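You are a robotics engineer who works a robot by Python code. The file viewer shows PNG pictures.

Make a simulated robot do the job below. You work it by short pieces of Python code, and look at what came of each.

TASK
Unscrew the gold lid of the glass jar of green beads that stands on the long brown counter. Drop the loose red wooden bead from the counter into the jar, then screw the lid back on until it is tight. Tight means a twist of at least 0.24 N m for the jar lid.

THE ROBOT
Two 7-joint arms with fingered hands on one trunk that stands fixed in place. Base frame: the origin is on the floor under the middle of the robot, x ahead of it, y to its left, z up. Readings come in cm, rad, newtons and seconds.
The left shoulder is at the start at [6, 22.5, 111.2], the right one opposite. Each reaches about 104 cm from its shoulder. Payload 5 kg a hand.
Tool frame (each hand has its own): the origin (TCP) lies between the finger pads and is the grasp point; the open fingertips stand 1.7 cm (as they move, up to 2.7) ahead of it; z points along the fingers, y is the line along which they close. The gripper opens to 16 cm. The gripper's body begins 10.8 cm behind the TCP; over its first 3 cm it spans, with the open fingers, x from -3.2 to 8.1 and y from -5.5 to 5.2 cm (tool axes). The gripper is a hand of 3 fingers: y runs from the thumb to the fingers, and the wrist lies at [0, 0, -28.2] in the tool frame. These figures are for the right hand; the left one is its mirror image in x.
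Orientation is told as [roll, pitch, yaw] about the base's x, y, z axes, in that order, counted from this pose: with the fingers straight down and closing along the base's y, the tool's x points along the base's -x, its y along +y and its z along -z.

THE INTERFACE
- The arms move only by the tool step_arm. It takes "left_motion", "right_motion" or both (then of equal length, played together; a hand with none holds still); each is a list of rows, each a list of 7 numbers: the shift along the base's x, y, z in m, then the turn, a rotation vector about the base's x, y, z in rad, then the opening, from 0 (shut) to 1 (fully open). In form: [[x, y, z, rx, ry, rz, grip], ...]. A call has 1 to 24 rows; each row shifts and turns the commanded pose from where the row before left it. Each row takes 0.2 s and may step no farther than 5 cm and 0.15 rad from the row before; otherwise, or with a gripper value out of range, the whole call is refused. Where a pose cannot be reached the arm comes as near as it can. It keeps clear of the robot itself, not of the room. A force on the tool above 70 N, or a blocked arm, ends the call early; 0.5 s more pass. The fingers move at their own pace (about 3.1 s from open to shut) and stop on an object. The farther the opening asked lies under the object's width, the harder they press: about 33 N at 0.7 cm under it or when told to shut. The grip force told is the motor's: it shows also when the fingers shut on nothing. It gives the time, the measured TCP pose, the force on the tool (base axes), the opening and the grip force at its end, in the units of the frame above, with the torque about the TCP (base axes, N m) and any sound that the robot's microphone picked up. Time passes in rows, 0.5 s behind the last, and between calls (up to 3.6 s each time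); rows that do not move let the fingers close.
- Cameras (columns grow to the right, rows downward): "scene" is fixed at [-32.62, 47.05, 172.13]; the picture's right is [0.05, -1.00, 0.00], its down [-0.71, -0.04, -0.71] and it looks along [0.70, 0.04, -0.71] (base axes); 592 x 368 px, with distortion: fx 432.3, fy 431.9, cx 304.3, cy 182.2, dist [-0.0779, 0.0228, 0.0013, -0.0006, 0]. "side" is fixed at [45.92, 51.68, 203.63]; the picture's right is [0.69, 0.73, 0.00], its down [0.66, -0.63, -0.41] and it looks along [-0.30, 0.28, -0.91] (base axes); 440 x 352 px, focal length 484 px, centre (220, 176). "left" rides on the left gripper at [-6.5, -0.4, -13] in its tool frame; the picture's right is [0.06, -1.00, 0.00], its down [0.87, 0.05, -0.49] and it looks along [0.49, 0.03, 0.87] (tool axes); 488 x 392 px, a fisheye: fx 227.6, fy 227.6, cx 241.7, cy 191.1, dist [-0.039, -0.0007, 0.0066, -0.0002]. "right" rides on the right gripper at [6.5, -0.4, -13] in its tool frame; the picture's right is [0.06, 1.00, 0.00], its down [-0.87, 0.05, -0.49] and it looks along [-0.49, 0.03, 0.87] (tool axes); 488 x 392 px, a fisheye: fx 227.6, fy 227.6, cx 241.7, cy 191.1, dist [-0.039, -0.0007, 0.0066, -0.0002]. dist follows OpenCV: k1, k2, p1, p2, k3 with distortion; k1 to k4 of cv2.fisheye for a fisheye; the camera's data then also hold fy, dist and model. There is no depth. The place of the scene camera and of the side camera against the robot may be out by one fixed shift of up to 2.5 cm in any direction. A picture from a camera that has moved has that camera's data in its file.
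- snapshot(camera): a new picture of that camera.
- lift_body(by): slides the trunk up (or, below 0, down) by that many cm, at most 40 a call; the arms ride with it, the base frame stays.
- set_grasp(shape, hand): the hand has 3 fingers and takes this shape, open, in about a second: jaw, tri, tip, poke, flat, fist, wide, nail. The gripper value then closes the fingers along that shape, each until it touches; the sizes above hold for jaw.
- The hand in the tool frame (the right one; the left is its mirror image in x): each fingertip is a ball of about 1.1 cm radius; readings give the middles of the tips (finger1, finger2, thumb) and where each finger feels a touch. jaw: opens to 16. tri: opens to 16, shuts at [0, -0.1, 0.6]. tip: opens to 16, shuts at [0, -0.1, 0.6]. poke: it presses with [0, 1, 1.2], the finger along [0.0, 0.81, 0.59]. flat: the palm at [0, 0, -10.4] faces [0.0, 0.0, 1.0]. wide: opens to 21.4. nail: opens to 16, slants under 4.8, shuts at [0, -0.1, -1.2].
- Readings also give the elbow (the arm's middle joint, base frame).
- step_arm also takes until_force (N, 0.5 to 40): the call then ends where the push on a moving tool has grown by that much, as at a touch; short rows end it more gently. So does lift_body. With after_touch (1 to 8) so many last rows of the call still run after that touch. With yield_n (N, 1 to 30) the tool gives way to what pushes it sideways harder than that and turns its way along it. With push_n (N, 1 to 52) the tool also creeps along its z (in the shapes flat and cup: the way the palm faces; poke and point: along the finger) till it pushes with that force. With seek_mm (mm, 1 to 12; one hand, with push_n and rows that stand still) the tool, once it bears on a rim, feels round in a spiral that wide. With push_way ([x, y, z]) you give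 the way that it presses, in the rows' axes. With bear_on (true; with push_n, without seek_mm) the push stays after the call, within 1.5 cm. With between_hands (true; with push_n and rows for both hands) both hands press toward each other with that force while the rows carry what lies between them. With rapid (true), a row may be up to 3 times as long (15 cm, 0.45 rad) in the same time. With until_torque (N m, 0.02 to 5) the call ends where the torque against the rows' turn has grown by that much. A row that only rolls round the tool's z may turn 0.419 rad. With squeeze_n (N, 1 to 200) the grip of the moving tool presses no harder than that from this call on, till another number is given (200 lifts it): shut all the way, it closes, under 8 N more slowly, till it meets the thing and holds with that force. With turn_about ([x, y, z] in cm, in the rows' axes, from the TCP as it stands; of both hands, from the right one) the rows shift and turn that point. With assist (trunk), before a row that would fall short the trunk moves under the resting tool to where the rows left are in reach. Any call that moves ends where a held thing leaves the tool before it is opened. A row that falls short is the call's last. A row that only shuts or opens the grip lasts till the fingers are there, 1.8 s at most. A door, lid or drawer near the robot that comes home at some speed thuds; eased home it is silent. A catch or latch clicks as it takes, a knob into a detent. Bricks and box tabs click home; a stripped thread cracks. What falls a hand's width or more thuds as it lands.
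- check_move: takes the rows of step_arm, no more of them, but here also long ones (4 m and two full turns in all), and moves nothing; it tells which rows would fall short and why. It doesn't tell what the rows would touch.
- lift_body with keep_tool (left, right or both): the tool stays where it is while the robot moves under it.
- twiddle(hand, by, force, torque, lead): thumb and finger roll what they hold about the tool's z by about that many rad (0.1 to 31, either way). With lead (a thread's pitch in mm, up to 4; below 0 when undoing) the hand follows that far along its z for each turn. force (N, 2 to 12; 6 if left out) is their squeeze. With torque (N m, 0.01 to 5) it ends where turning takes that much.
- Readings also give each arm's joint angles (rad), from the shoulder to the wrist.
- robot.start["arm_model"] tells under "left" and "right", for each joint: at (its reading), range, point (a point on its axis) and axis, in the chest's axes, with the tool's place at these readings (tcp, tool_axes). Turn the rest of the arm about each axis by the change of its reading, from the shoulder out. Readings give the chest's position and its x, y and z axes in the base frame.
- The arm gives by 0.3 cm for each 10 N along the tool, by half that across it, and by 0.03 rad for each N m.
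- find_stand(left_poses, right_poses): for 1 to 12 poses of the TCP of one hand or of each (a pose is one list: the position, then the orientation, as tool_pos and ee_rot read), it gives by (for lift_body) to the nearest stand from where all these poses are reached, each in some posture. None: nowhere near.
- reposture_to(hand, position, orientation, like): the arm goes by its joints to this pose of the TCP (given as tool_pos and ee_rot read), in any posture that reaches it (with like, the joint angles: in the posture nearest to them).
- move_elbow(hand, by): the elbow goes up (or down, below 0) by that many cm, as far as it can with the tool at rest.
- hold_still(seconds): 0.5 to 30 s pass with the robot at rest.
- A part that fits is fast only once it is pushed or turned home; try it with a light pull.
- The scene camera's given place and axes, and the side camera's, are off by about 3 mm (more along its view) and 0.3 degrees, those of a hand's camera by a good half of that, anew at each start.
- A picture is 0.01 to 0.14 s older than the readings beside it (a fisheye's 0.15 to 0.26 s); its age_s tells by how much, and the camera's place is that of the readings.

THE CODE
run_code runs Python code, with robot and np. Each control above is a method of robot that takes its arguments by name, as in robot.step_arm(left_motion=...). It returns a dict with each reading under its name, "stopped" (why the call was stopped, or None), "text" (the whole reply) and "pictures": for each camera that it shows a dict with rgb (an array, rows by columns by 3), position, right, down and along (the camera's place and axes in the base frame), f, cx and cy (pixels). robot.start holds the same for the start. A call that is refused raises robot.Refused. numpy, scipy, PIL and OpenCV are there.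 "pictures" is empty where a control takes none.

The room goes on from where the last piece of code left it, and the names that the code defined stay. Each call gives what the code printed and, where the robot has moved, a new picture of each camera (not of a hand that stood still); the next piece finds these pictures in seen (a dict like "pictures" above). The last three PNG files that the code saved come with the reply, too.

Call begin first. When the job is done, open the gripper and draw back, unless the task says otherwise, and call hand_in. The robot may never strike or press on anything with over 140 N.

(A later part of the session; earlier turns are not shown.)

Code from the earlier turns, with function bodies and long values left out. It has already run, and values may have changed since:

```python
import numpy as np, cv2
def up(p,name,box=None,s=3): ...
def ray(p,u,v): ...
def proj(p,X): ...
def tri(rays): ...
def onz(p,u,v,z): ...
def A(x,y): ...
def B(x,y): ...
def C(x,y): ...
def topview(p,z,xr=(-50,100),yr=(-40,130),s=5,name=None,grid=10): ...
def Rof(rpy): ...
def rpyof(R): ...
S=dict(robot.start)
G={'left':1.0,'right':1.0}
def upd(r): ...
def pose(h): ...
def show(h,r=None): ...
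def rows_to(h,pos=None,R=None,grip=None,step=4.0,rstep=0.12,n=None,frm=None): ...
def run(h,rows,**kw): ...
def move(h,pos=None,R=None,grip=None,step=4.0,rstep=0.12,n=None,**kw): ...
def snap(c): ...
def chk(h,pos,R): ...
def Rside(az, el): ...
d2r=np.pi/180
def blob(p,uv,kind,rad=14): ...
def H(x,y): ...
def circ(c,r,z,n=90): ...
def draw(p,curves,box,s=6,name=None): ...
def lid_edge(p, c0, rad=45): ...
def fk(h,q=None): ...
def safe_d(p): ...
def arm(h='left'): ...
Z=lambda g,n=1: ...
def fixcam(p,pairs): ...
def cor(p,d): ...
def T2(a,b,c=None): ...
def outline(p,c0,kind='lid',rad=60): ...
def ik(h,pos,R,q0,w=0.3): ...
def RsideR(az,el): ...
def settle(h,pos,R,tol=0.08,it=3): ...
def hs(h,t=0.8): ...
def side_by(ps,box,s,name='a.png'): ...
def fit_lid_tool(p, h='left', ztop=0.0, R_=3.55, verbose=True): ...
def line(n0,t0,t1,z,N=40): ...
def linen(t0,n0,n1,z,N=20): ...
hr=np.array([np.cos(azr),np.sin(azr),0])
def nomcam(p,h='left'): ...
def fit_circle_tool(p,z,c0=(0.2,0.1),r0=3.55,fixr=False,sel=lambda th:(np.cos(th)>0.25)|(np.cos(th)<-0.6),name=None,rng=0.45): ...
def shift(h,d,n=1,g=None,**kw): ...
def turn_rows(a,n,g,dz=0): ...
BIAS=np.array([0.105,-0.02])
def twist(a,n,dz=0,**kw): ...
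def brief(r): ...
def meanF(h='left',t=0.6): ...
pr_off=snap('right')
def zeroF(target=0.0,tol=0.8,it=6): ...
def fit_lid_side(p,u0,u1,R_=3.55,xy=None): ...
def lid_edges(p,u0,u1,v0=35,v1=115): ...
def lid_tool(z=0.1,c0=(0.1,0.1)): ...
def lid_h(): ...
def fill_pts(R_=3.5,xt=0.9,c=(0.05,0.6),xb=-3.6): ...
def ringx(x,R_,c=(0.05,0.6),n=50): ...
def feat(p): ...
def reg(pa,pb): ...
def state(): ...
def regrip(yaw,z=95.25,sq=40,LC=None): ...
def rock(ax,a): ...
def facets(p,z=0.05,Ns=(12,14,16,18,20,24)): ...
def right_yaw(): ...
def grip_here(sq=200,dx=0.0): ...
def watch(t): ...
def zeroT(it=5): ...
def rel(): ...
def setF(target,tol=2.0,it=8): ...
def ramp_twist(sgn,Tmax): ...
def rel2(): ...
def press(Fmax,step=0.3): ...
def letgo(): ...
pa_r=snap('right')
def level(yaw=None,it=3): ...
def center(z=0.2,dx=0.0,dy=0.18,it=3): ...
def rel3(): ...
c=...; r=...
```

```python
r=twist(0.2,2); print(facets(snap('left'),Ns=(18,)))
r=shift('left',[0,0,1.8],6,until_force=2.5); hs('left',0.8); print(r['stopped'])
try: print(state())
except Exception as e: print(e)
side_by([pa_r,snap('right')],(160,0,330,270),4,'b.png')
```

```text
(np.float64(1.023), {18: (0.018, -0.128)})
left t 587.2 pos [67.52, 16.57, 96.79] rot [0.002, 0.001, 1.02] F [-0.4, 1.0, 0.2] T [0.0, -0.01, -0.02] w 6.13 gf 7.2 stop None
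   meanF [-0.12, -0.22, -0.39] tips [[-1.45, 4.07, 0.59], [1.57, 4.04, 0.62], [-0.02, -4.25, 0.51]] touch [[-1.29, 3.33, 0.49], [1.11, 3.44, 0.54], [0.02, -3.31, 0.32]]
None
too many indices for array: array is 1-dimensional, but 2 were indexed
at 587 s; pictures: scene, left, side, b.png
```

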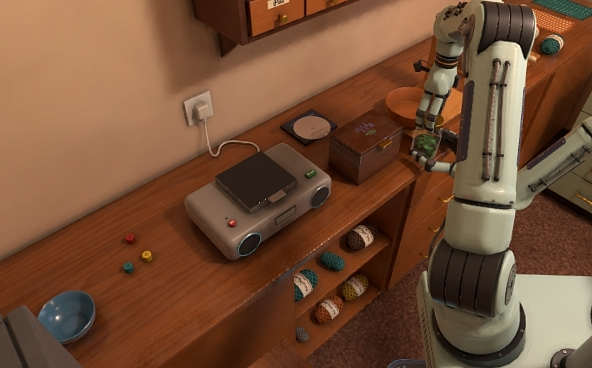

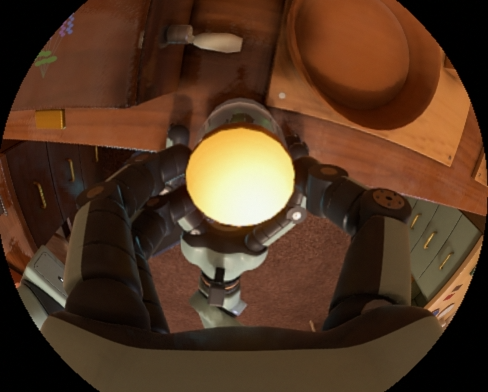

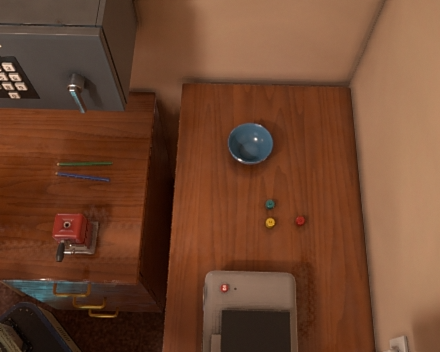

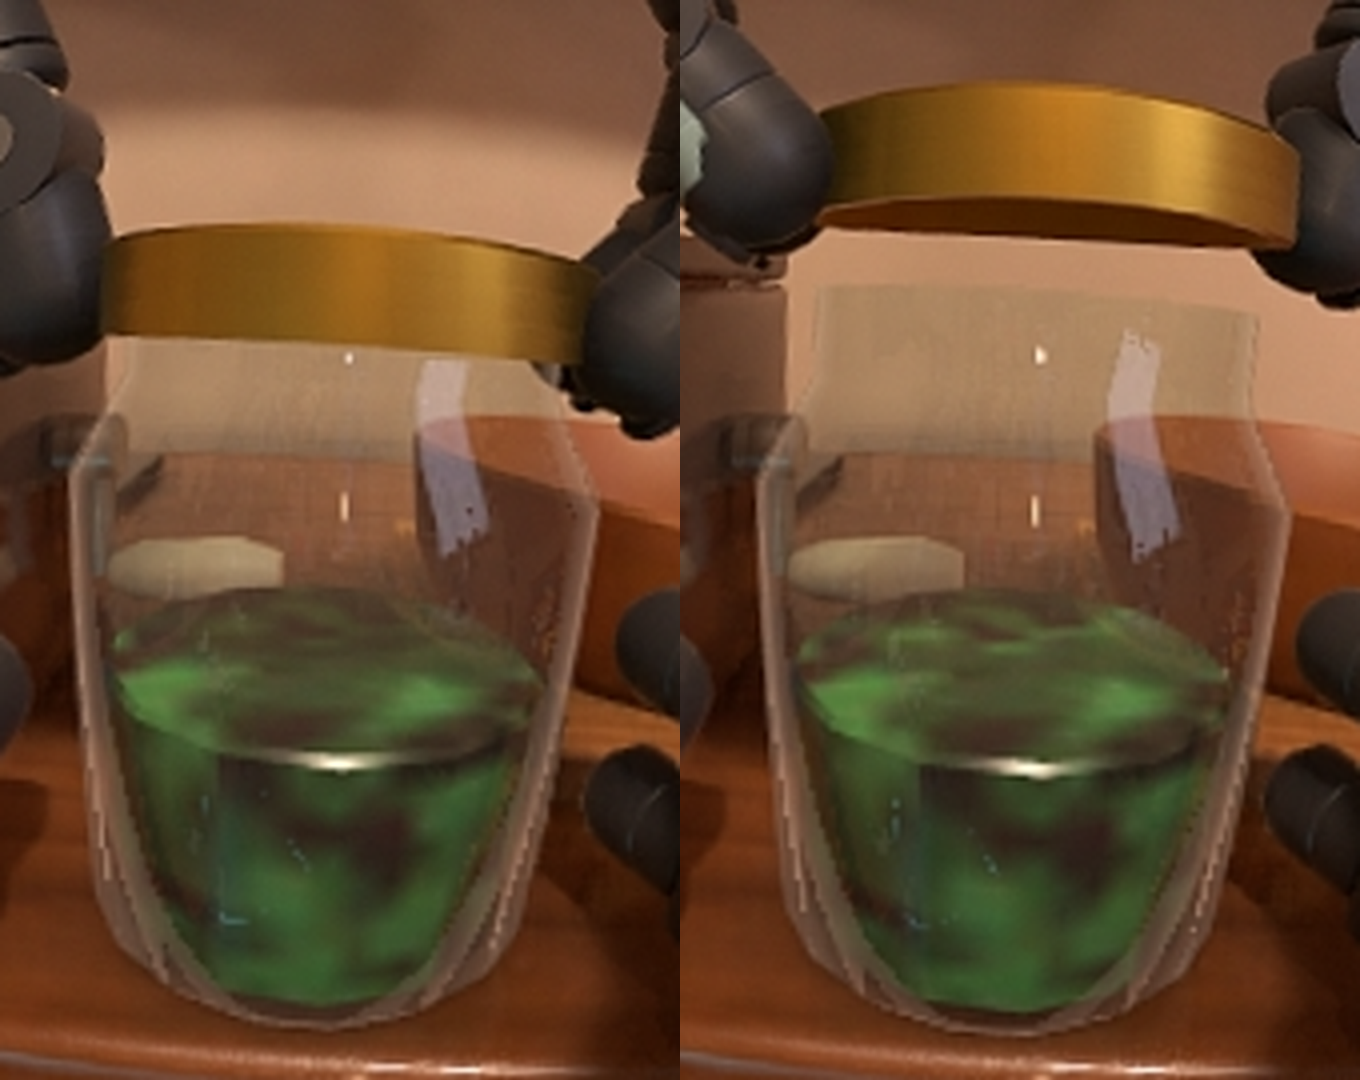

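```python
LIFT=pose('left')
r=shift('left',[0,0,4],3)
r=shift('right',-0.25*hr)
r=run('right',Z(0.3,4),squeeze_n=8); hs('right',0.6)
pjar=snap('right'); up(pjar,'b.png',(160,20,330,270),4)
r=move('left',[67.4,16.5,112],None,step=2.5)
r=move('left',[41.5,52,112],Rof([0,0,0.7]),step=3); arm()
if not r['stopped']:
    r=move('left',[14.3,83.3,108],Rof([0,0,0.4]),step=3); arm()
hs('left',0.5); print(lid_tool())
```

```text
right t 591.3 pos [66.64, 16.12, 87.87] rot [-0.841, 1.562, 3.122] F [-0.1, 1.6, 0.1] T [-0.04, -0.01, 0.0] w 7.2 gf 8.0 stop None
   meanF [-0.61, 1.77, -0.16] tips [[1.52, 4.52, 0.62], [-1.53, 4.66, 0.55], [0.02, -4.76, 0.45]] touch [[1.2, 3.62, 0.49], [-1.49, 3.91, 0.57], [-0.03, -3.86, 0.46]]
left t 592.8 pos [67.32, 16.6, 112.06] rot [0.0, 0.001, 1.02] F [-0.1, 1.4, 0.5] T [0.0, 0.04, -0.01] w 6.13 gf 6.1 stop None
left t 596.3 pos [41.5, 52.11, 111.87] rot [0.003, -0.001, 0.705] F [-0.4, 0.2, -0.2] T [-0.04, -0.01, 0.04] w 6.13 gf 6.4 stop None
  q [-0.333, 0.01, -0.805, 1.747, -0.749, 1.471, 1.464] elbow [9.74, 37.46, 148.19] safe_d 43.8 chest [0.08, 0.0, 110.98]
left t 599.5 pos [14.28, 83.52, 108.08] rot [0.003, 0.001, 0.395] F [0.0, 0.0, -0.5] T [0.02, -0.02, 0.03] w 6.12 gf 7.3 stop None
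  q [0.733, 0.389, -1.021, 1.22, -0.112, 1.613, -0.19] elbow [16.43, 48.21, 140.12] safe_d 41.3 chest [0.09, -0.03, 110.98]
left t 600.0 pos [14.27, 83.56, 108.06] rot [0.007, -0.001, 0.394] F [-1.0, 0.3, 0.9] T [-0.03, 0.03, 0.0] w 6.12 gf 7.0 stop None
   meanF [-0.15, -0.05, -0.44] tips [[-1.45, 4.07, 0.59], [1.57, 4.04, 0.62], [-0.02, -4.25, 0.51]] touch [[-1.36, 3.35, 0.47], [1.16, 3.37, 0.53], [-0.13, -3.28, 0.36]]
[0.097 0.179 3.615]
at 600 s; pictures: scene, right, left, side, b.png
```

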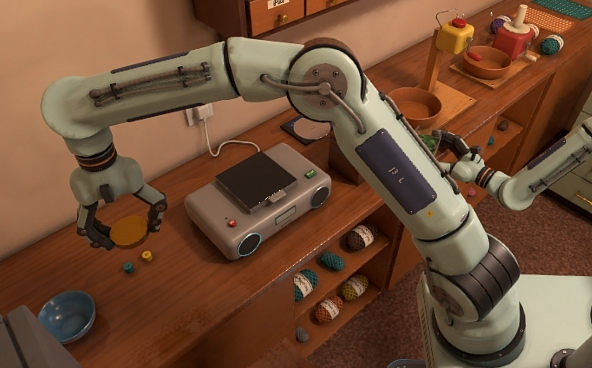

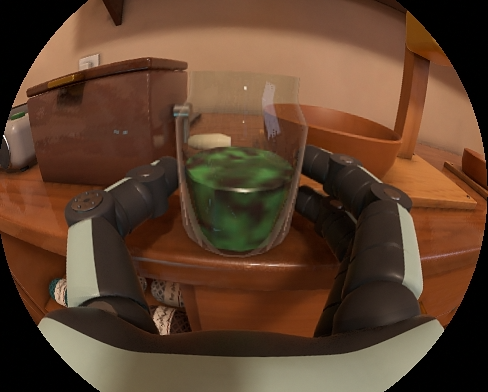

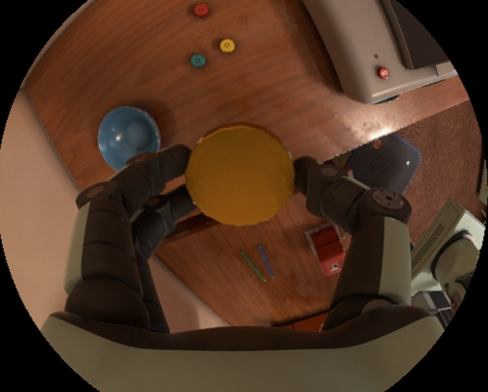

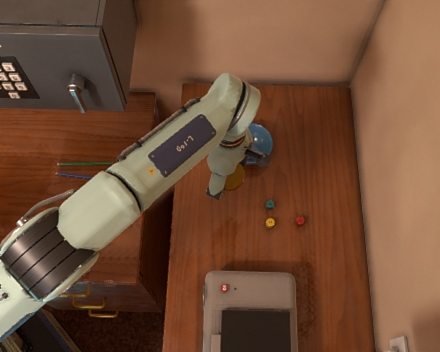

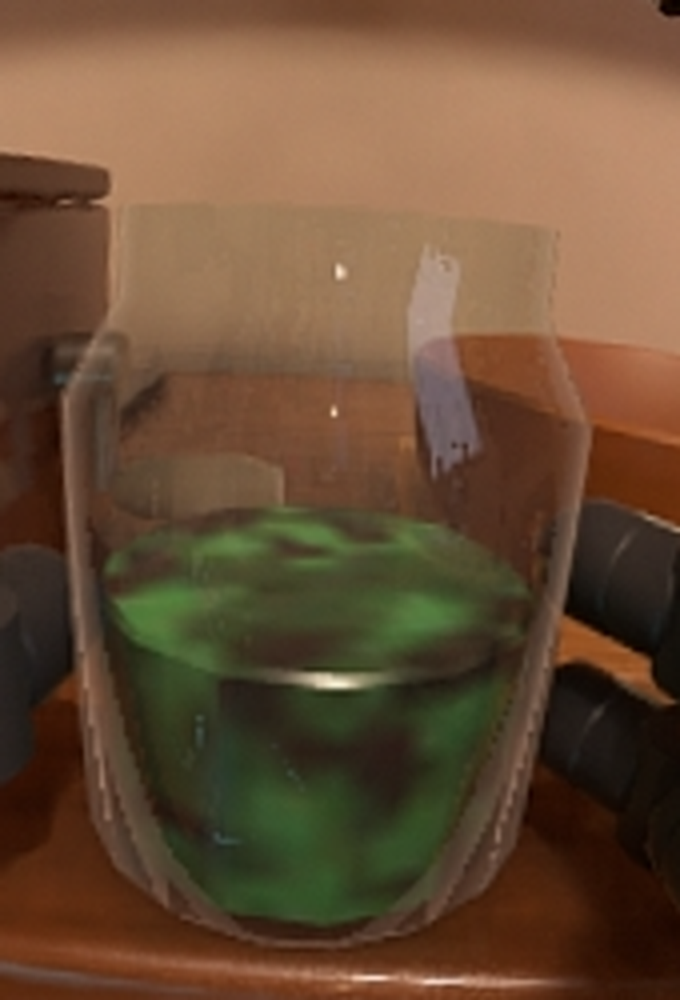

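```python
RD=Rof([0,0,0.4])
r=move('left',[14.3,83.3,88.0],RD,step=2.0,until_force=4); arm()
level(0.4)
r=shift('left',[0,0,-2.6],20,until_force=1.8); r=hs('left',0.6)
ZT=pose('left')[0][2]; print('touch z',ZT)
r=shift('left',[0,0,0.1])
r=run('left',Z(0.3,1),squeeze_n=3)
r=run('left',Z(0.41,1)+Z(0.46,1)+Z(0.54,1)); r=hs('left',0.6); print(r['text'])
LIDDOWN=pose('left')
p=snap('left'); c,im=fit_circle_tool(p,0.6,name='a.png',rng=0.6); print(c)
```

```text
left t 608.6 pos [14.06, 83.23, 88.06] rot [-0.002, 0.001, 0.404] F [0.4, 0.1, 0.1] T [-0.03, 0.03, 0.0] w 6.12 gf 7.2 stop None
  q [0.848, 0.609, -0.909, 1.459, 0.267, 1.14, -0.171] elbow [20.08, 52.96, 133.48] safe_d 40.7 chest [0.07, 0.0, 110.96]
left t 609.1 pos [14.3, 83.12, 87.96] rot [-0.002, 0.003, 0.4] F [-0.5, -0.1, -0.5] T [-0.02, 0.0, 0.0] w 6.12 gf 7.1 stop None
left t 614.0 pos [14.3, 83.18, 85.89] rot [-0.001, 0.004, 0.403] F [-0.1, 0.2, 1.0] T [0.06, 0.02, -0.02] w 6.12 gf 6.4 stop None
   meanF [-0.16, -0.24, 0.76] tips [[-1.45, 4.07, 0.59], [1.57, 4.04, 0.62], [-0.02, -4.25, 0.51]] touch [[-1.39, 3.45, 0.8], [1.03, 3.49, 0.6], [-0.11, -3.37, 0.38]]
touch z 85.89
left t 617.5 pos [14.31, 83.12, 85.95] rot [-0.001, 0.002, 0.402] F [-0.9, -0.2, 0.0] T [0.0, -0.01, -0.02] w 8.54 gf 0.1 stop None
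   meanF [-0.09, 0.23, 0.21] tips [[-1.46, 5.29, 0.53], [1.48, 5.32, 0.61], [-0.03, -5.57, 0.59]] touch None
time: 617.5
left_tool_pos: [14.31, 83.12, 85.95]
left_ee_rot: [-0.001, 0.002, 0.402]
left_ft_force: [-0.9, -0.2, 0.0]
left_mean force: [-0.09, 0.23, 0.21]
left_torque: [0.0, -0.01, -0.02]
left_gripper_width: 8.54
left_finger_force: 0.1
left_shape: jaw
left_fingertips: [[-1.46, 5.29, 0.53], [1.48, 5.32, 0.61], [-0.03, -5.57, 0.59]]
left_joint angles: [0.864, 0.637, -0.888, 1.468, 0.302, 1.1, -0.171]
left_elbow: [20.19, 53.42, 132.37]
right_tool_pos: [66.63, 16.11, 87.87]
right_ee_rot: [-0.786, 1.564, -3.108]
right_ft_force: [0.7, -0.2, 0.7]
right_mean force: [-0.17, -0.11, 0.0]
right_torque: [-0.03, -0.01, 0.0]
right_gripper_width: 7.2
right_finger_force: 8.7
right_shape: jaw
right_fingertips: [[1.52, 4.52, 0.62], [-1.53, 4.66, 0.55], [0.02, -4.76, 0.45]]
right_touch: [[1.25, 3.7, 0.66], [-1.5, 3.83, 0.59], [-0.05, -3.93, 0.53]]
right_joint angles: [0.019, 1.309, 0.258, 1.895, 2.082, 1.408, -2.447]
right_elbow: [45.85, -24.73, 117.04]
trunk travel left (down, up): [-49.7, 9.3]
chest position: [0.07, 0.01, 110.96]
chest axes: [[1.0, 0.0, 0.0], [0.0, 1.0, -0.0002], [0.0, 0.0002, 1.0]]
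[-0.071  0.14   3.518]
at 618 s; pictures: scene, left, side, a.png
```

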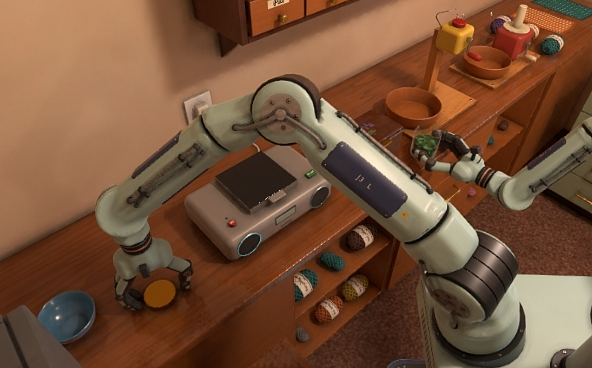

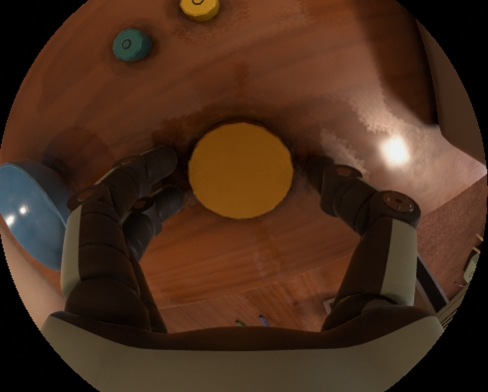

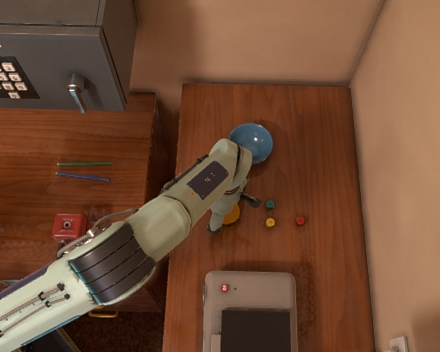

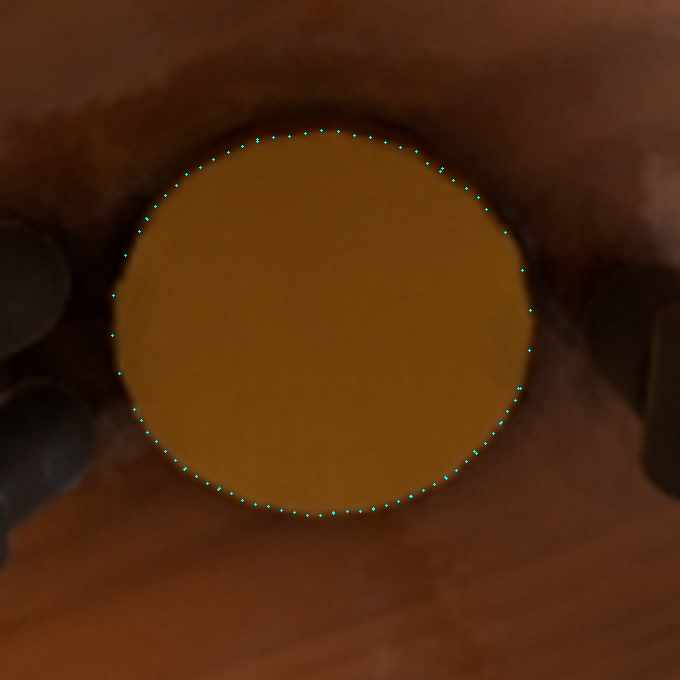

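```python
import inspect
r=shift('left',[0,0,3],3); r=shift('left',[0,0,9],3); hs('both',0.6); arm()
pl=snap('left'); up(pl,'l.png',s=2)
psd=snap('side'); up(psd,'sd.png',s=2)
```

```text
left t 620.2 pos [14.06, 83.08, 97.81] rot [-0.001, 0.002, 0.402] F [0.2, -0.1, 0.1] T [-0.01, 0.02, -0.01] w 8.53 gf 0.0 stop None
   meanF [0.09, -0.1, 0.0] tips [[-1.46, 5.29, 0.53], [1.55, 5.48, 0.56], [-0.03, -5.57, 0.59]] touch None
right t 620.2 pos [66.63, 16.1, 87.87] rot [-0.785, 1.563, -3.107] F [0.0, 0.6, 0.2] T [-0.05, -0.03, -0.01] w 7.2 gf 8.0 stop None
   meanF [-0.12, 0.09, 0.94] tips [[1.52, 4.52, 0.62], [-1.53, 4.66, 0.55], [0.02, -4.76, 0.45]] touch [[1.22, 3.72, 0.5], [-1.57, 3.93, 0.58], [0.04, -3.9, 0.45]]
  q [0.773, 0.473, -0.974, 1.391, 0.068, 1.34, -0.148] elbow [18.46, 49.63, 137.78] safe_d 41.8 chest [0.07, 0.01, 110.96]
at 620 s; pictures: scene, left, side, l.png, sd.png
```

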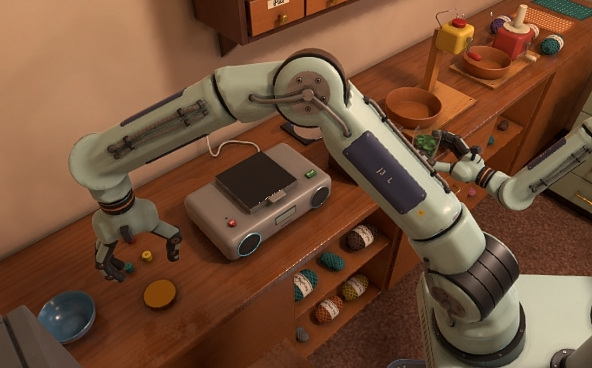

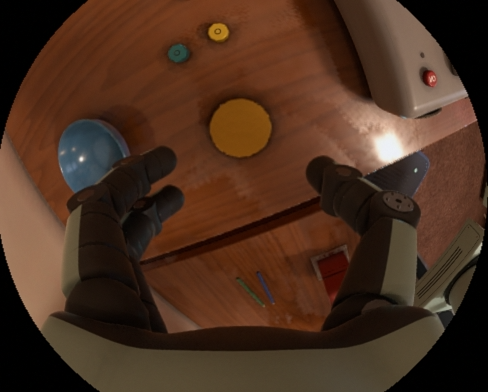

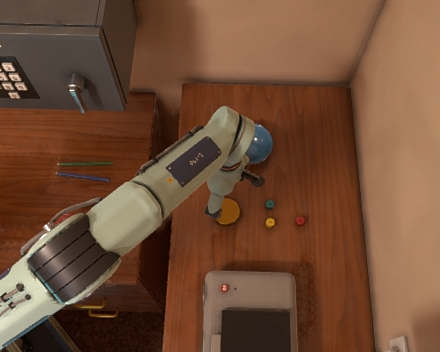

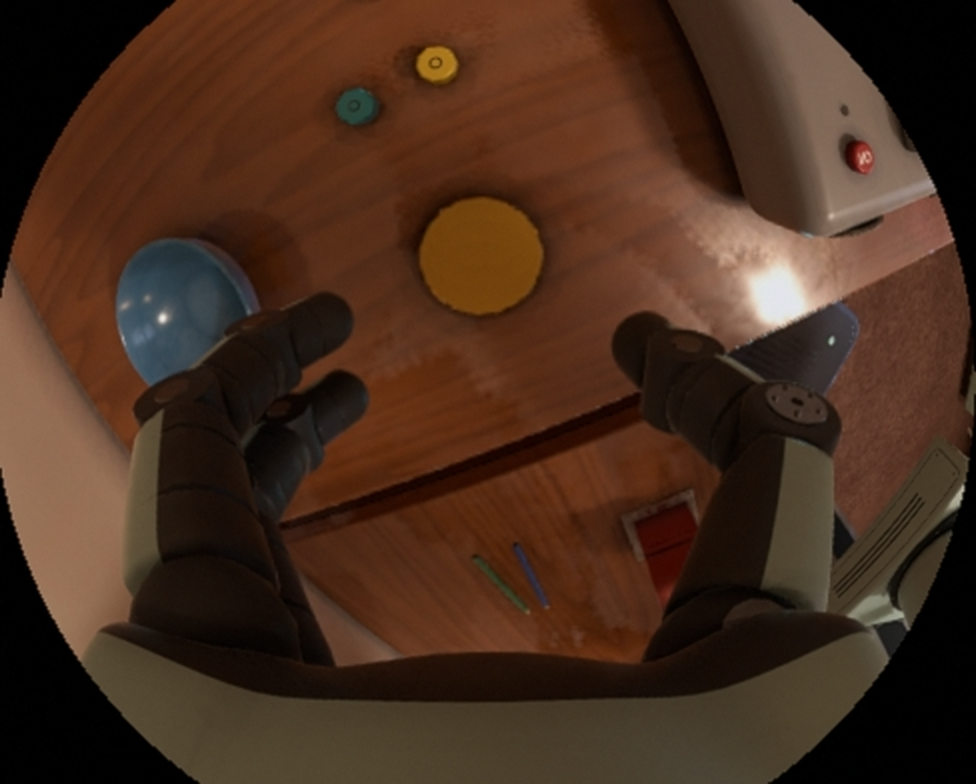

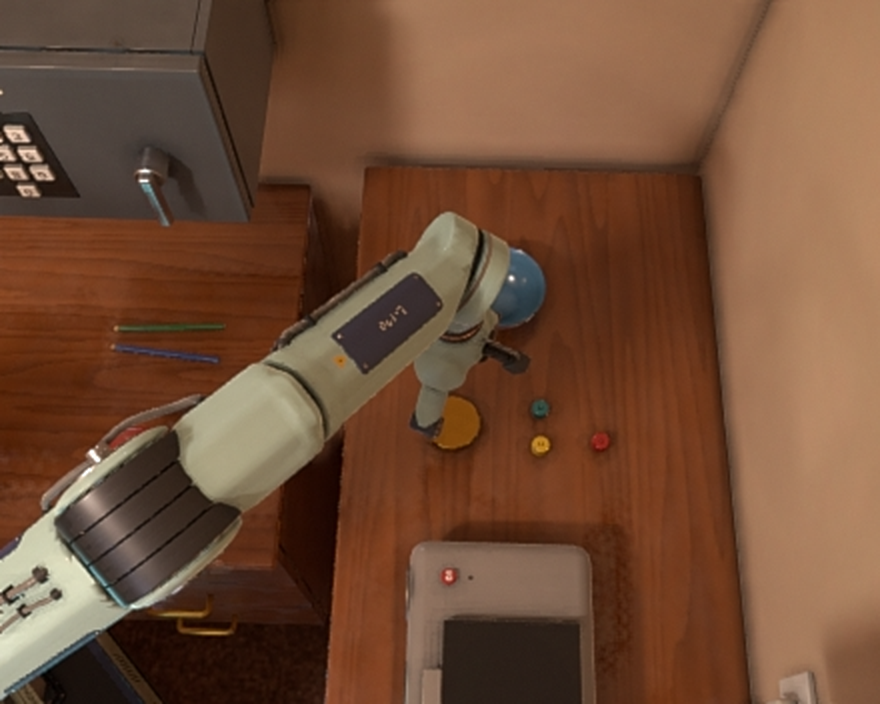

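```python
r=upd(robot.set_grasp(shape='tip',hand='left')); print(r['text']); G['left']=1.0
r=run('left',Z(0.3,3),squeeze_n=8); hs('left',0.6)
for el in (90,85,80,75):
    print(el); chk('left',[29.35,95.7,85.6],Rside(d2r(72),d2r(el)))
print(Rof([0,0,0.4]), Rside(0.4,np.pi/2))
```

```text
time: 621.1
left_tool_pos: [14.06, 83.07, 97.8]
left_ee_rot: [-0.001, 0.002, 0.402]
left_ft_force: [-0.1, 0.5, 1.0]
left_torque: [0.02, -0.01, 0.03]
left_gripper_width: 15.97
left_finger_force: 0.1
left_shape: tip
left_fingertips: [[-1.48, 9.01, 0.72], [1.51, 9.06, 0.74], [0.01, -9.1, 0.46]]
left_joint angles: [0.773, 0.473, -0.974, 1.391, 0.068, 1.34, -0.148]
left_elbow: [18.46, 49.63, 137.78]
right_tool_pos: [66.63, 16.1, 87.87]
right_ee_rot: [-0.789, 1.561, -3.109]
right_ft_force: [-1.3, 0.0, 0.2]
right_torque: [-0.04, -0.06, 0.0]
right_gripper_width: 7.2
right_finger_force: 8.0
right_shape: jaw
right_fingertips: [[1.52, 4.52, 0.62], [-1.53, 4.66, 0.55], [0.02, -4.76, 0.45]]
right_touch: [[1.28, 3.69, 0.59], [-1.49, 3.85, 0.64], [0.04, -3.97, 0.54]]
right_joint angles: [0.019, 1.309, 0.258, 1.895, 2.082, 1.408, -2.447]
right_elbow: [45.85, -24.73, 117.04]
trunk travel left (down, up): [-49.7, 9.3]
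chest position: [0.07, 0.01, 110.96]
chest axes: [[1.0, 0.0, 0.0], [0.0, 1.0, -0.0002], [0.0, 0.0002, 1.0]]
left t 625.0 pos [14.06, 83.07, 97.81] rot [-0.001, 0.002, 0.402] F [0.4, 0.1, 0.5] T [-0.02, -0.03, 0.0] w 4.88 gf 0.1 stop None
   meanF [0.22, 0.17, -0.31] tips [[-1.47, 3.46, 0.52], [1.48, 3.37, 0.57], [0.0, -3.6, 0.42]] touch None
90
Traceback (most recent call last):
  File "code81", line 4, in <module>
    print(el); chk('left',[29.35,95.7,85.6],Rside(d2r(72),d2r(el)))
                                                  ~~~^^^^
TypeError: 'float' object is not callable
at 625 s; pictures: scene, left, side
```

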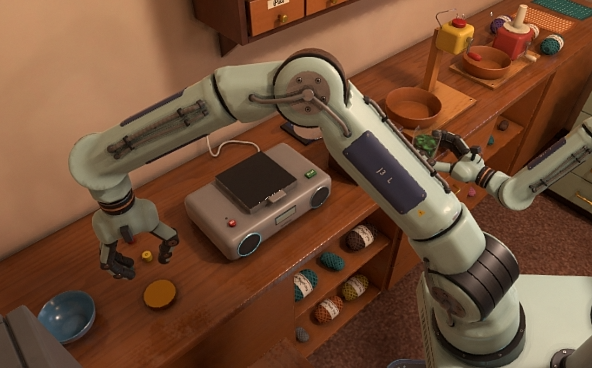

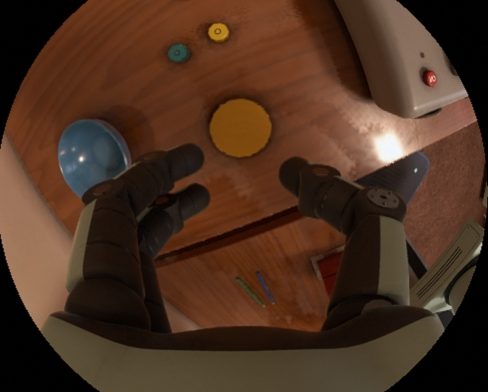

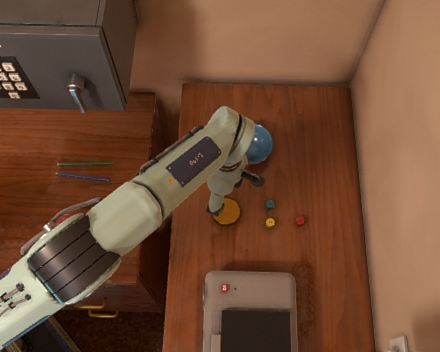

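```python
for el in (90,86,84,82,80):
    print(el); chk('left',[29.35,95.7,85.6],Rside(72*d2r,el*d2r))
print(Rof([0,0,0.4]).round(2), Rside(0.4,np.pi/2).round(2))
```

```text
90
left hand would fall short: row 1 (row 1: the arm is stretched; short by 1.3 cm and 0.052 rad; no clear posture reaches the last pose from here; it does with the tool turned by [0.244, -0.087, 0.0] rad about the base axes; with assist the robot looks for a place from which the rows are in reach)
left fingertips at the last pose, as now bent (base frame): [[26.8, 98.2, 85.2], [25.9, 95.4, 85.2], [33.0, 94.6, 85.4]]
86
every row is in reach
left fingertips at the last pose, as now bent (base frame): [[26.8, 98.3, 85.3], [25.9, 95.4, 85.1], [33.0, 94.6, 85.4]]
84
every row is in reach
left fingertips at the last pose, as now bent (base frame): [[26.8, 98.3, 85.3], [25.9, 95.5, 85.0], [33.0, 94.6, 85.4]]
82
every row is in reach
left fingertips at the last pose, as now bent (base frame): [[26.8, 98.3, 85.4], [25.9, 95.5, 85.0], [33.0, 94.7, 85.4]]
80
every row is in reach
left fingertips at the last pose, as now bent (base frame): [[26.8, 98.3, 85.4], [25.9, 95.5, 84.9], [33.0, 94.7, 85.4]]
[[-0.92 -0.39  0.  ]
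 [-0.39  0.92  0.  ]
 [ 0.    0.   -1.  ]] [[-0.92 -0.39  0.  ]
 [-0.39  0.92  0.  ]
 [-0.    0.   -1.  ]]
at 625 s; pictures: scene, side
```

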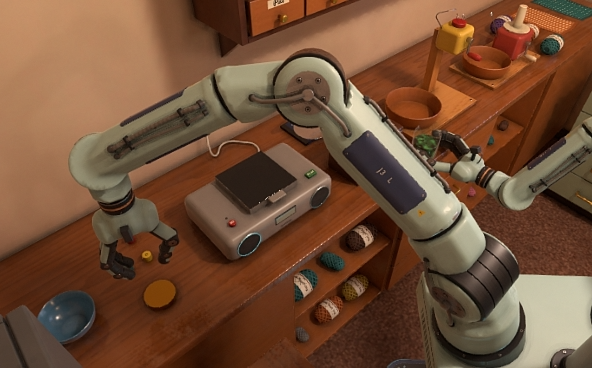

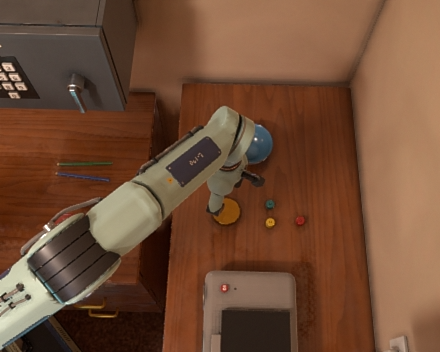

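```python
Rb=Rside(72*d2r,83*d2r)
hov=np.array([29.35,95.7,85.6])-8*Rb[:,2]
chk('left',hov,Rb)
pA=snap('left')
r=move('left',[22,88,97],Rside(60*d2r,83*d2r),step=3); hs('left',0.6); pB=snap('left')
r=move('left',hov,Rb,step=3); hs('left',0.6); arm(); pC=snap('left')
up(pC,'l.png',s=2)
for p in (pB,pC):
    uv=proj(p,np.array([[29.35,95.7,85.0]]))
    print(uv)
```

```text
every row is in reach
left fingertips at the last pose, as now bent (base frame): [[26.5, 97.4, 93.3], [25.6, 94.5, 92.9], [32.7, 93.7, 93.3]]
left t 626.5 pos [22.12, 88.08, 97.02] rot [-0.001, -0.123, 1.048] F [0.0, -0.3, -0.5] T [0.01, 0.04, -0.01] w 4.88 gf 0.0 stop None
left t 627.1 pos [22.09, 88.06, 97.04] rot [0.0, -0.128, 1.043] F [0.1, 0.1, 0.2] T [0.01, -0.02, 0.03] w 4.88 gf 0.0 stop None
   meanF [0.16, -0.07, -0.12] tips [[-1.47, 3.46, 0.52], [1.48, 3.37, 0.57], [0.0, -3.6, 0.42]] touch None
left t 628.4 pos [29.21, 94.87, 93.76] rot [-0.006, -0.113, 1.25] F [-0.7, -0.2, -0.4] T [0.02, -0.01, -0.02] w 4.88 gf 0.1 stop None
left t 629.0 pos [29.21, 94.89, 93.72] rot [-0.007, -0.115, 1.248] F [-1.2, 0.2, -1.1] T [0.02, 0.04, 0.01] w 4.88 gf 0.1 stop None
   meanF [0.16, 0.21, -0.07] tips [[-1.47, 3.46, 0.52], [1.48, 3.37, 0.57], [0.0, -3.6, 0.42]] touch None
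  q [0.895, 0.901, -1.063, 0.717, 0.33, 1.587, 0.817] elbow [23.68, 56.57, 123.84] safe_d 40.8 chest [0.08, 0.01, 110.96]
[[257.22266152  57.12536988]]
[[238.19821832 142.82831037]]
at 629 s; pictures: scene, left, side, l.png
```

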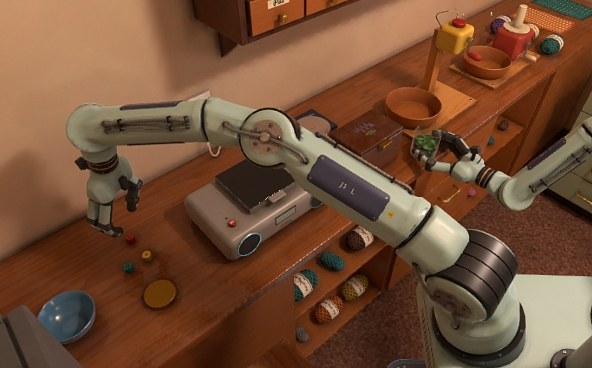

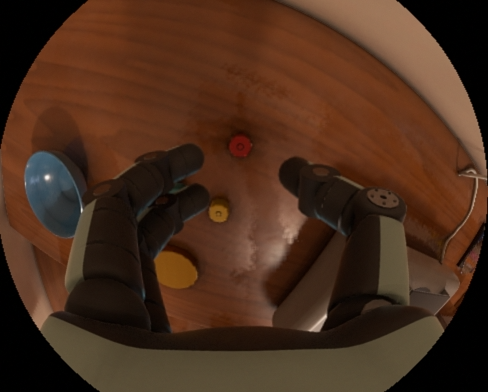

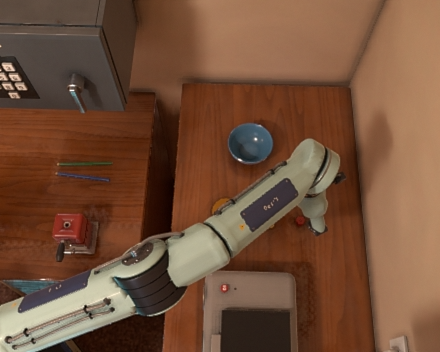

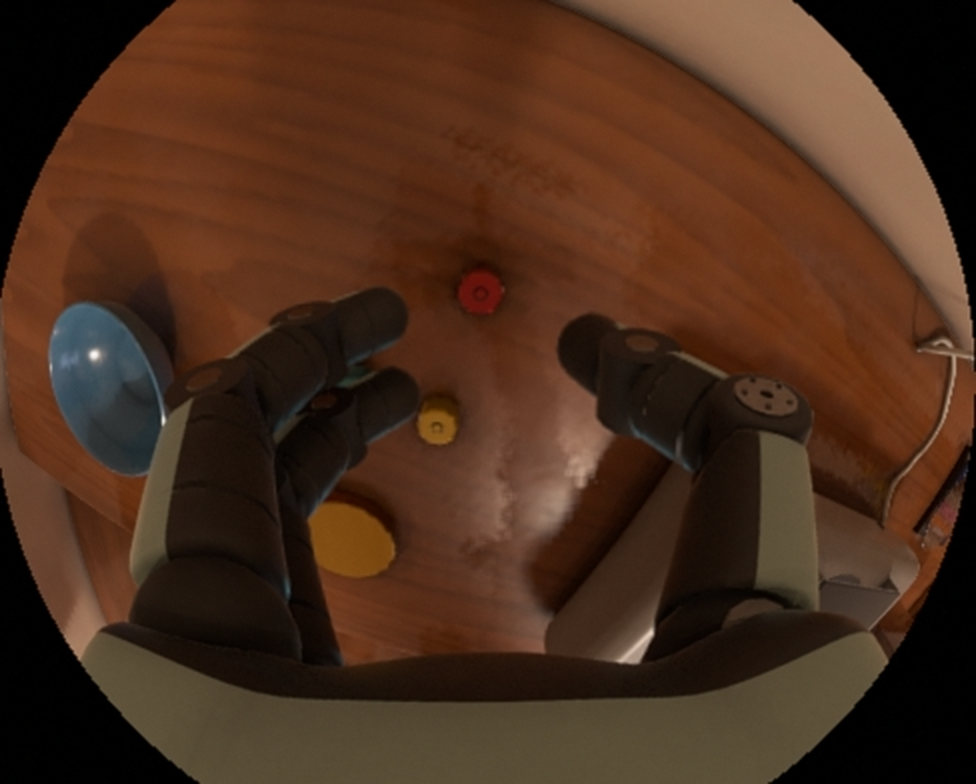

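```python
def bead(p,guess):
    uv=proj(p,np.array([guess]))[0]
    c,m=blob(p,uv,'red',22); return c,m
B0=[29.35,95.7,85.0]
cB,mB=bead(pB,B0); cC,mC=bead(pC,B0); print(cB,cC,mC.sum())
print(tri([ray(pB,*cB),ray(pC,*cC)]))
for p,c in ((pB,cB),(pC,cC)): print(onz(p,*c,84.9))
Bd=onz(pC,*cC,84.9)
tp,Rt=pose('left')
print('in tool',Rt.T@(Bd-tp))
r=move('left',Bd-4.6*Rb[:,2],Rb,step=1.5); hs('left',0.8); pD=snap('left')
cD,mD=bead(pD,Bd); Bd2=onz(pD,*cD,84.9); tp,Rt=pose('left'); print(cD,Bd2,'in tool',Rt.T@(Bd2-tp), 'dia',2*np.sqrt(mD.sum()/np.pi)/227.6*np.linalg.norm(Bd2-np.array(pD['position'])))
up(pD,'l.png',(150,90,350,250),s=5)
```

```text
[258.14661654  59.37969925] [239.69146006 145.87052342] 363
(array([29.32725188, 95.38622269, 84.98212499]), [0.05, 0.05])
[29.29821094 95.42971324 84.9       ]
[29.36240168 95.33791917 84.9       ]
in tool [0.54206103 0.05927011 8.81583319]
left t 630.1 pos [29.16, 94.82, 89.34] rot [0.002, -0.123, 1.264] F [-0.1, -0.3, -0.3] T [0.04, -0.05, -0.02] w 4.88 gf 0.1 stop None
left t 630.9 pos [29.18, 94.81, 89.36] rot [0.001, -0.124, 1.263] F [-0.4, 0.7, 0.0] T [-0.02, 0.01, 0.0] w 4.88 gf 0.1 stop None
   meanF [-0.19, -0.34, -0.15] tips [[-1.47, 3.46, 0.52], [1.48, 3.37, 0.57], [0.0, -3.6, 0.42]] touch None
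[242.01761252 156.76712329] [29.27185669 95.27612128 84.9       ] in tool [0.08320421 0.04919184 4.48419044] dia 2.108492498562459
at 631 s; pictures: scene, left, side, l.png
```

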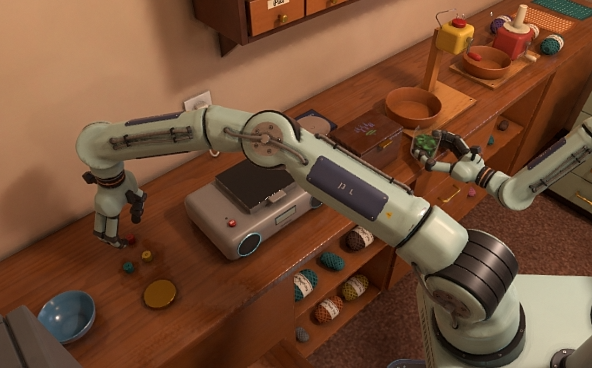

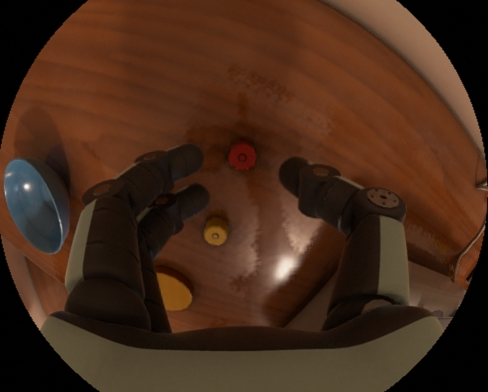

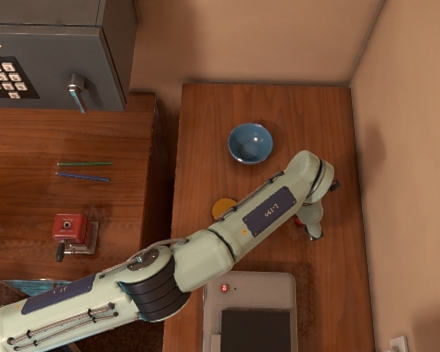

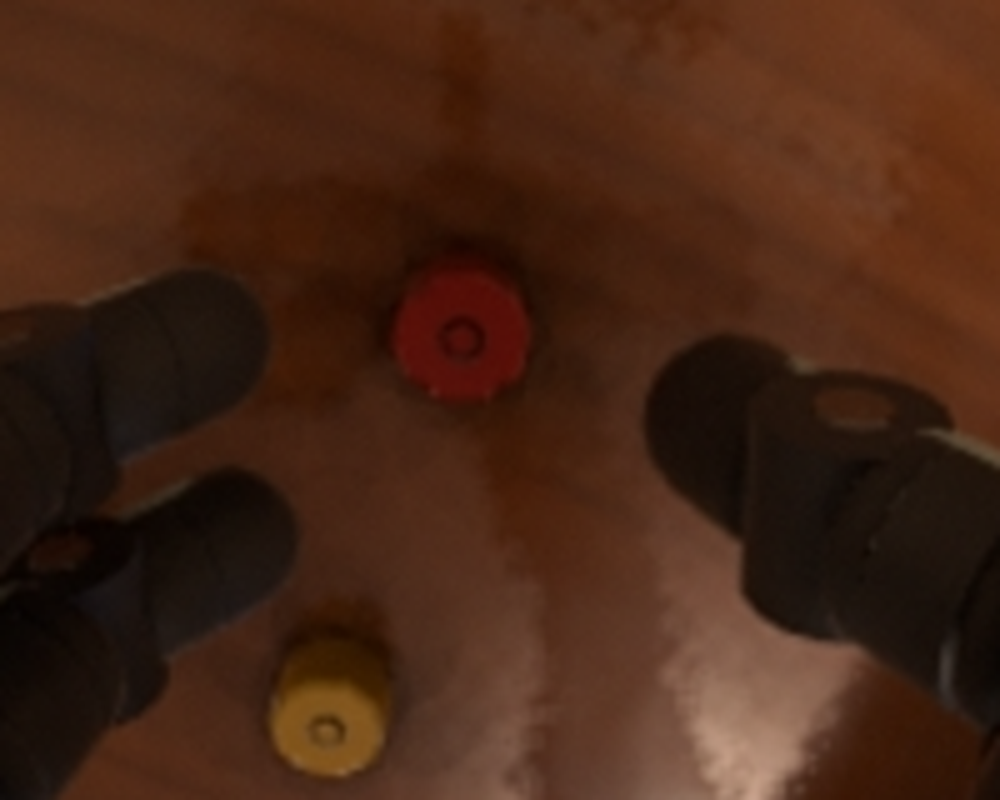

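```python
Rb=Rside(72*d2r,85*d2r)
Bd=np.array([29.27,95.28,85.2])
tgt=Bd-0.6*Rb[:,2]
chk('left',tgt,Rb)
r=move('left',tgt-1.4*Rb[:,2],Rb,step=1.0); hs('left',0.6); arm()
r=shift('left',1.6*Rb[:,2],8,until_force=2); show('left'); hs('left',0.8)
pE=snap('left'); cE,mE=bead(pE,Bd); Bd3=onz(pE,*cE,84.9); tp,Rt=pose('left'); print(cE,Bd3,'in tool',Rt.T@(Bd3-tp))
up(pE,'l.png',(150,90,350,250),s=5)
```

```text
every row is in reach
left fingertips at the last pose, as now bent (base frame): [[26.4, 97.6, 85.4], [25.5, 94.8, 85.1], [32.6, 94.0, 85.4]]
left t 632.0 pos [29.2, 95.07, 87.1] rot [-0.001, -0.093, 1.262] F [0.4, 0.0, 0.1] T [-0.04, -0.03, -0.04] w 4.88 gf 0.2 stop None
left t 632.6 pos [29.12, 95.01, 87.11] rot [-0.001, -0.093, 1.262] F [-1.2, -0.4, -0.7] T [-0.01, 0.02, -0.01] w 4.88 gf 0.0 stop None
   meanF [0.19, 0.09, -0.39] tips [[-1.47, 3.46, 0.52], [1.48, 3.37, 0.57], [0.0, -3.6, 0.42]] touch None
  q [0.937, 0.993, -1.028, 0.691, 0.374, 1.52, 0.862] elbow [23.97, 57.53, 119.65] safe_d 40.4 chest [0.08, 0.01, 110.96]
left t 634.9 pos [29.24, 95.17, 86.0] rot [0.001, -0.093, 1.262] F [0.4, -0.2, 1.8] T [0.0, 0.05, 0.0] w 4.85 gf 0.0 stop stopped in row 8 (left hand): the force on the tool changed by as much as was asked; the commanded pose now lies on the row's line, as far along as the tool got
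left t 635.6 pos [29.27, 95.16, 86.02] rot [0.001, -0.093, 1.262] F [0.6, -0.2, 2.8] T [0.0, 0.07, -0.01] w 4.85 gf 0.0 stop None
   meanF [0.59, 0.04, 1.99] tips [[-1.47, 3.46, 0.52], [1.48, 3.37, 0.57], [0.0, -3.6, 0.42]] touch [None, [2.13, 3.29, 1.91], None]
[242.11874106 173.89270386] [29.22782772 95.14328467 84.9       ] in tool [0.13262708 0.03398504 1.1125255 ]
at 636 s; pictures: scene, left, side, l.png
```

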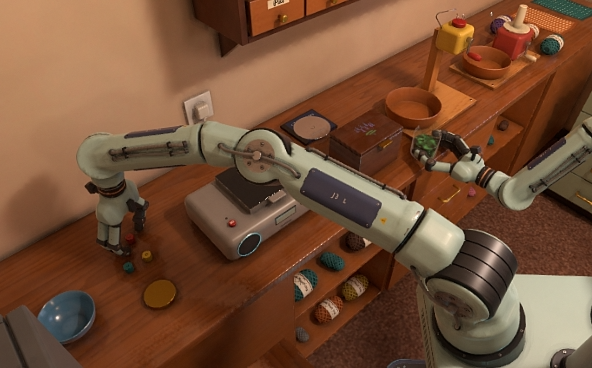

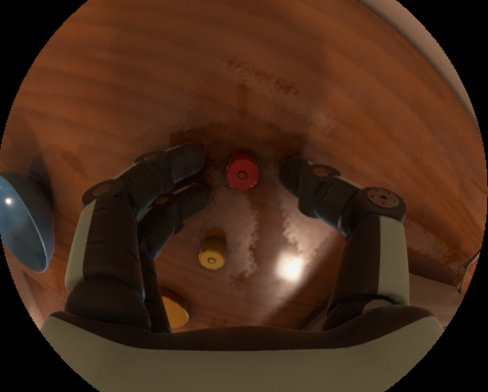

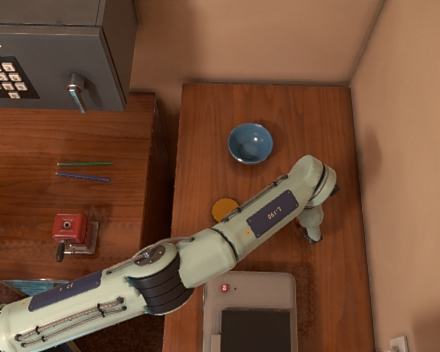

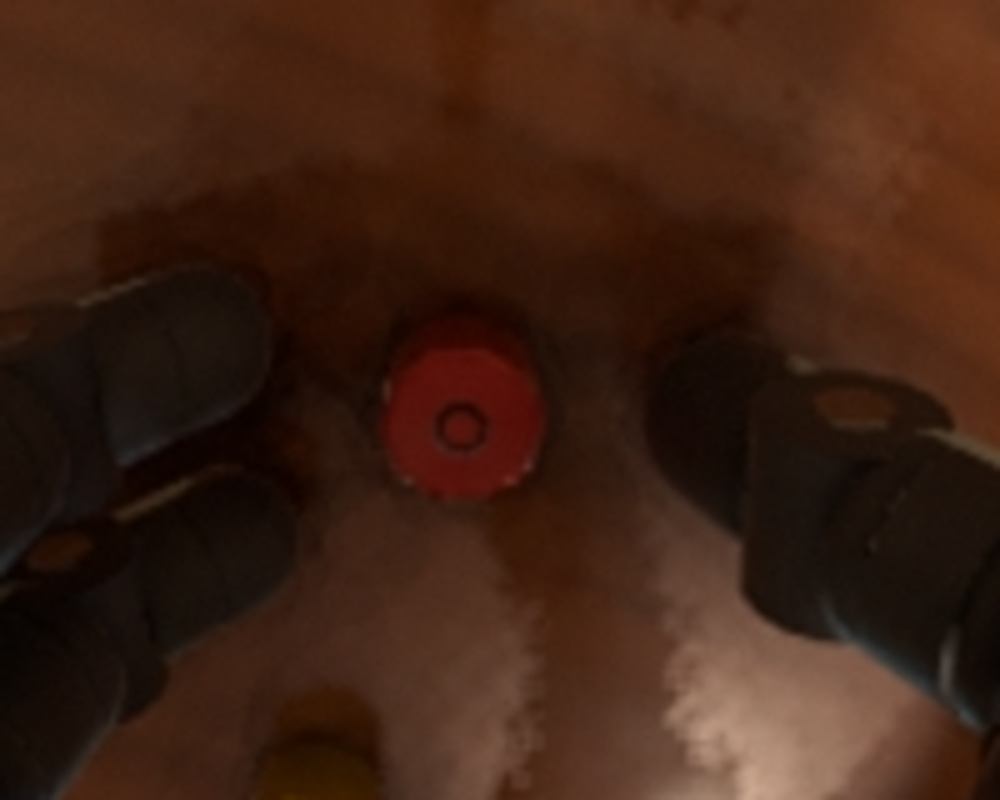

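```python
for el in (86,87,88,89):
    print(el); chk('left',[29.23,95.15,85.95],Rside(72*d2r,el*d2r))
# bead top: centre ring
for p,nm in ((pC,'C'),(pD,'D'),(pE,'E')): pass
up(pE,'l.png',(222,152,262,196),s=20)
up(pB,'l2.png',(238,38,278,82),s=20)
```

```text
86
every row is in reach
left fingertips at the last pose, as now bent (base frame): [[26.4, 97.6, 85.4], [25.5, 94.8, 85.2], [32.6, 94.0, 85.5]]
87
every row is in reach
left fingertips at the last pose, as now bent (base frame): [[26.4, 97.6, 85.4], [25.5, 94.7, 85.2], [32.6, 94.0, 85.5]]
88
every row is in reach
left fingertips at the last pose, as now bent (base frame): [[26.4, 97.6, 85.4], [25.5, 94.7, 85.3], [32.6, 94.0, 85.5]]
89
every row is in reach
left fingertips at the last pose, as now bent (base frame): [[26.4, 97.6, 85.3], [25.5, 94.7, 85.3], [32.6, 94.0, 85.5]]
at 636 s; pictures: scene, side, l.png, l2.png
```

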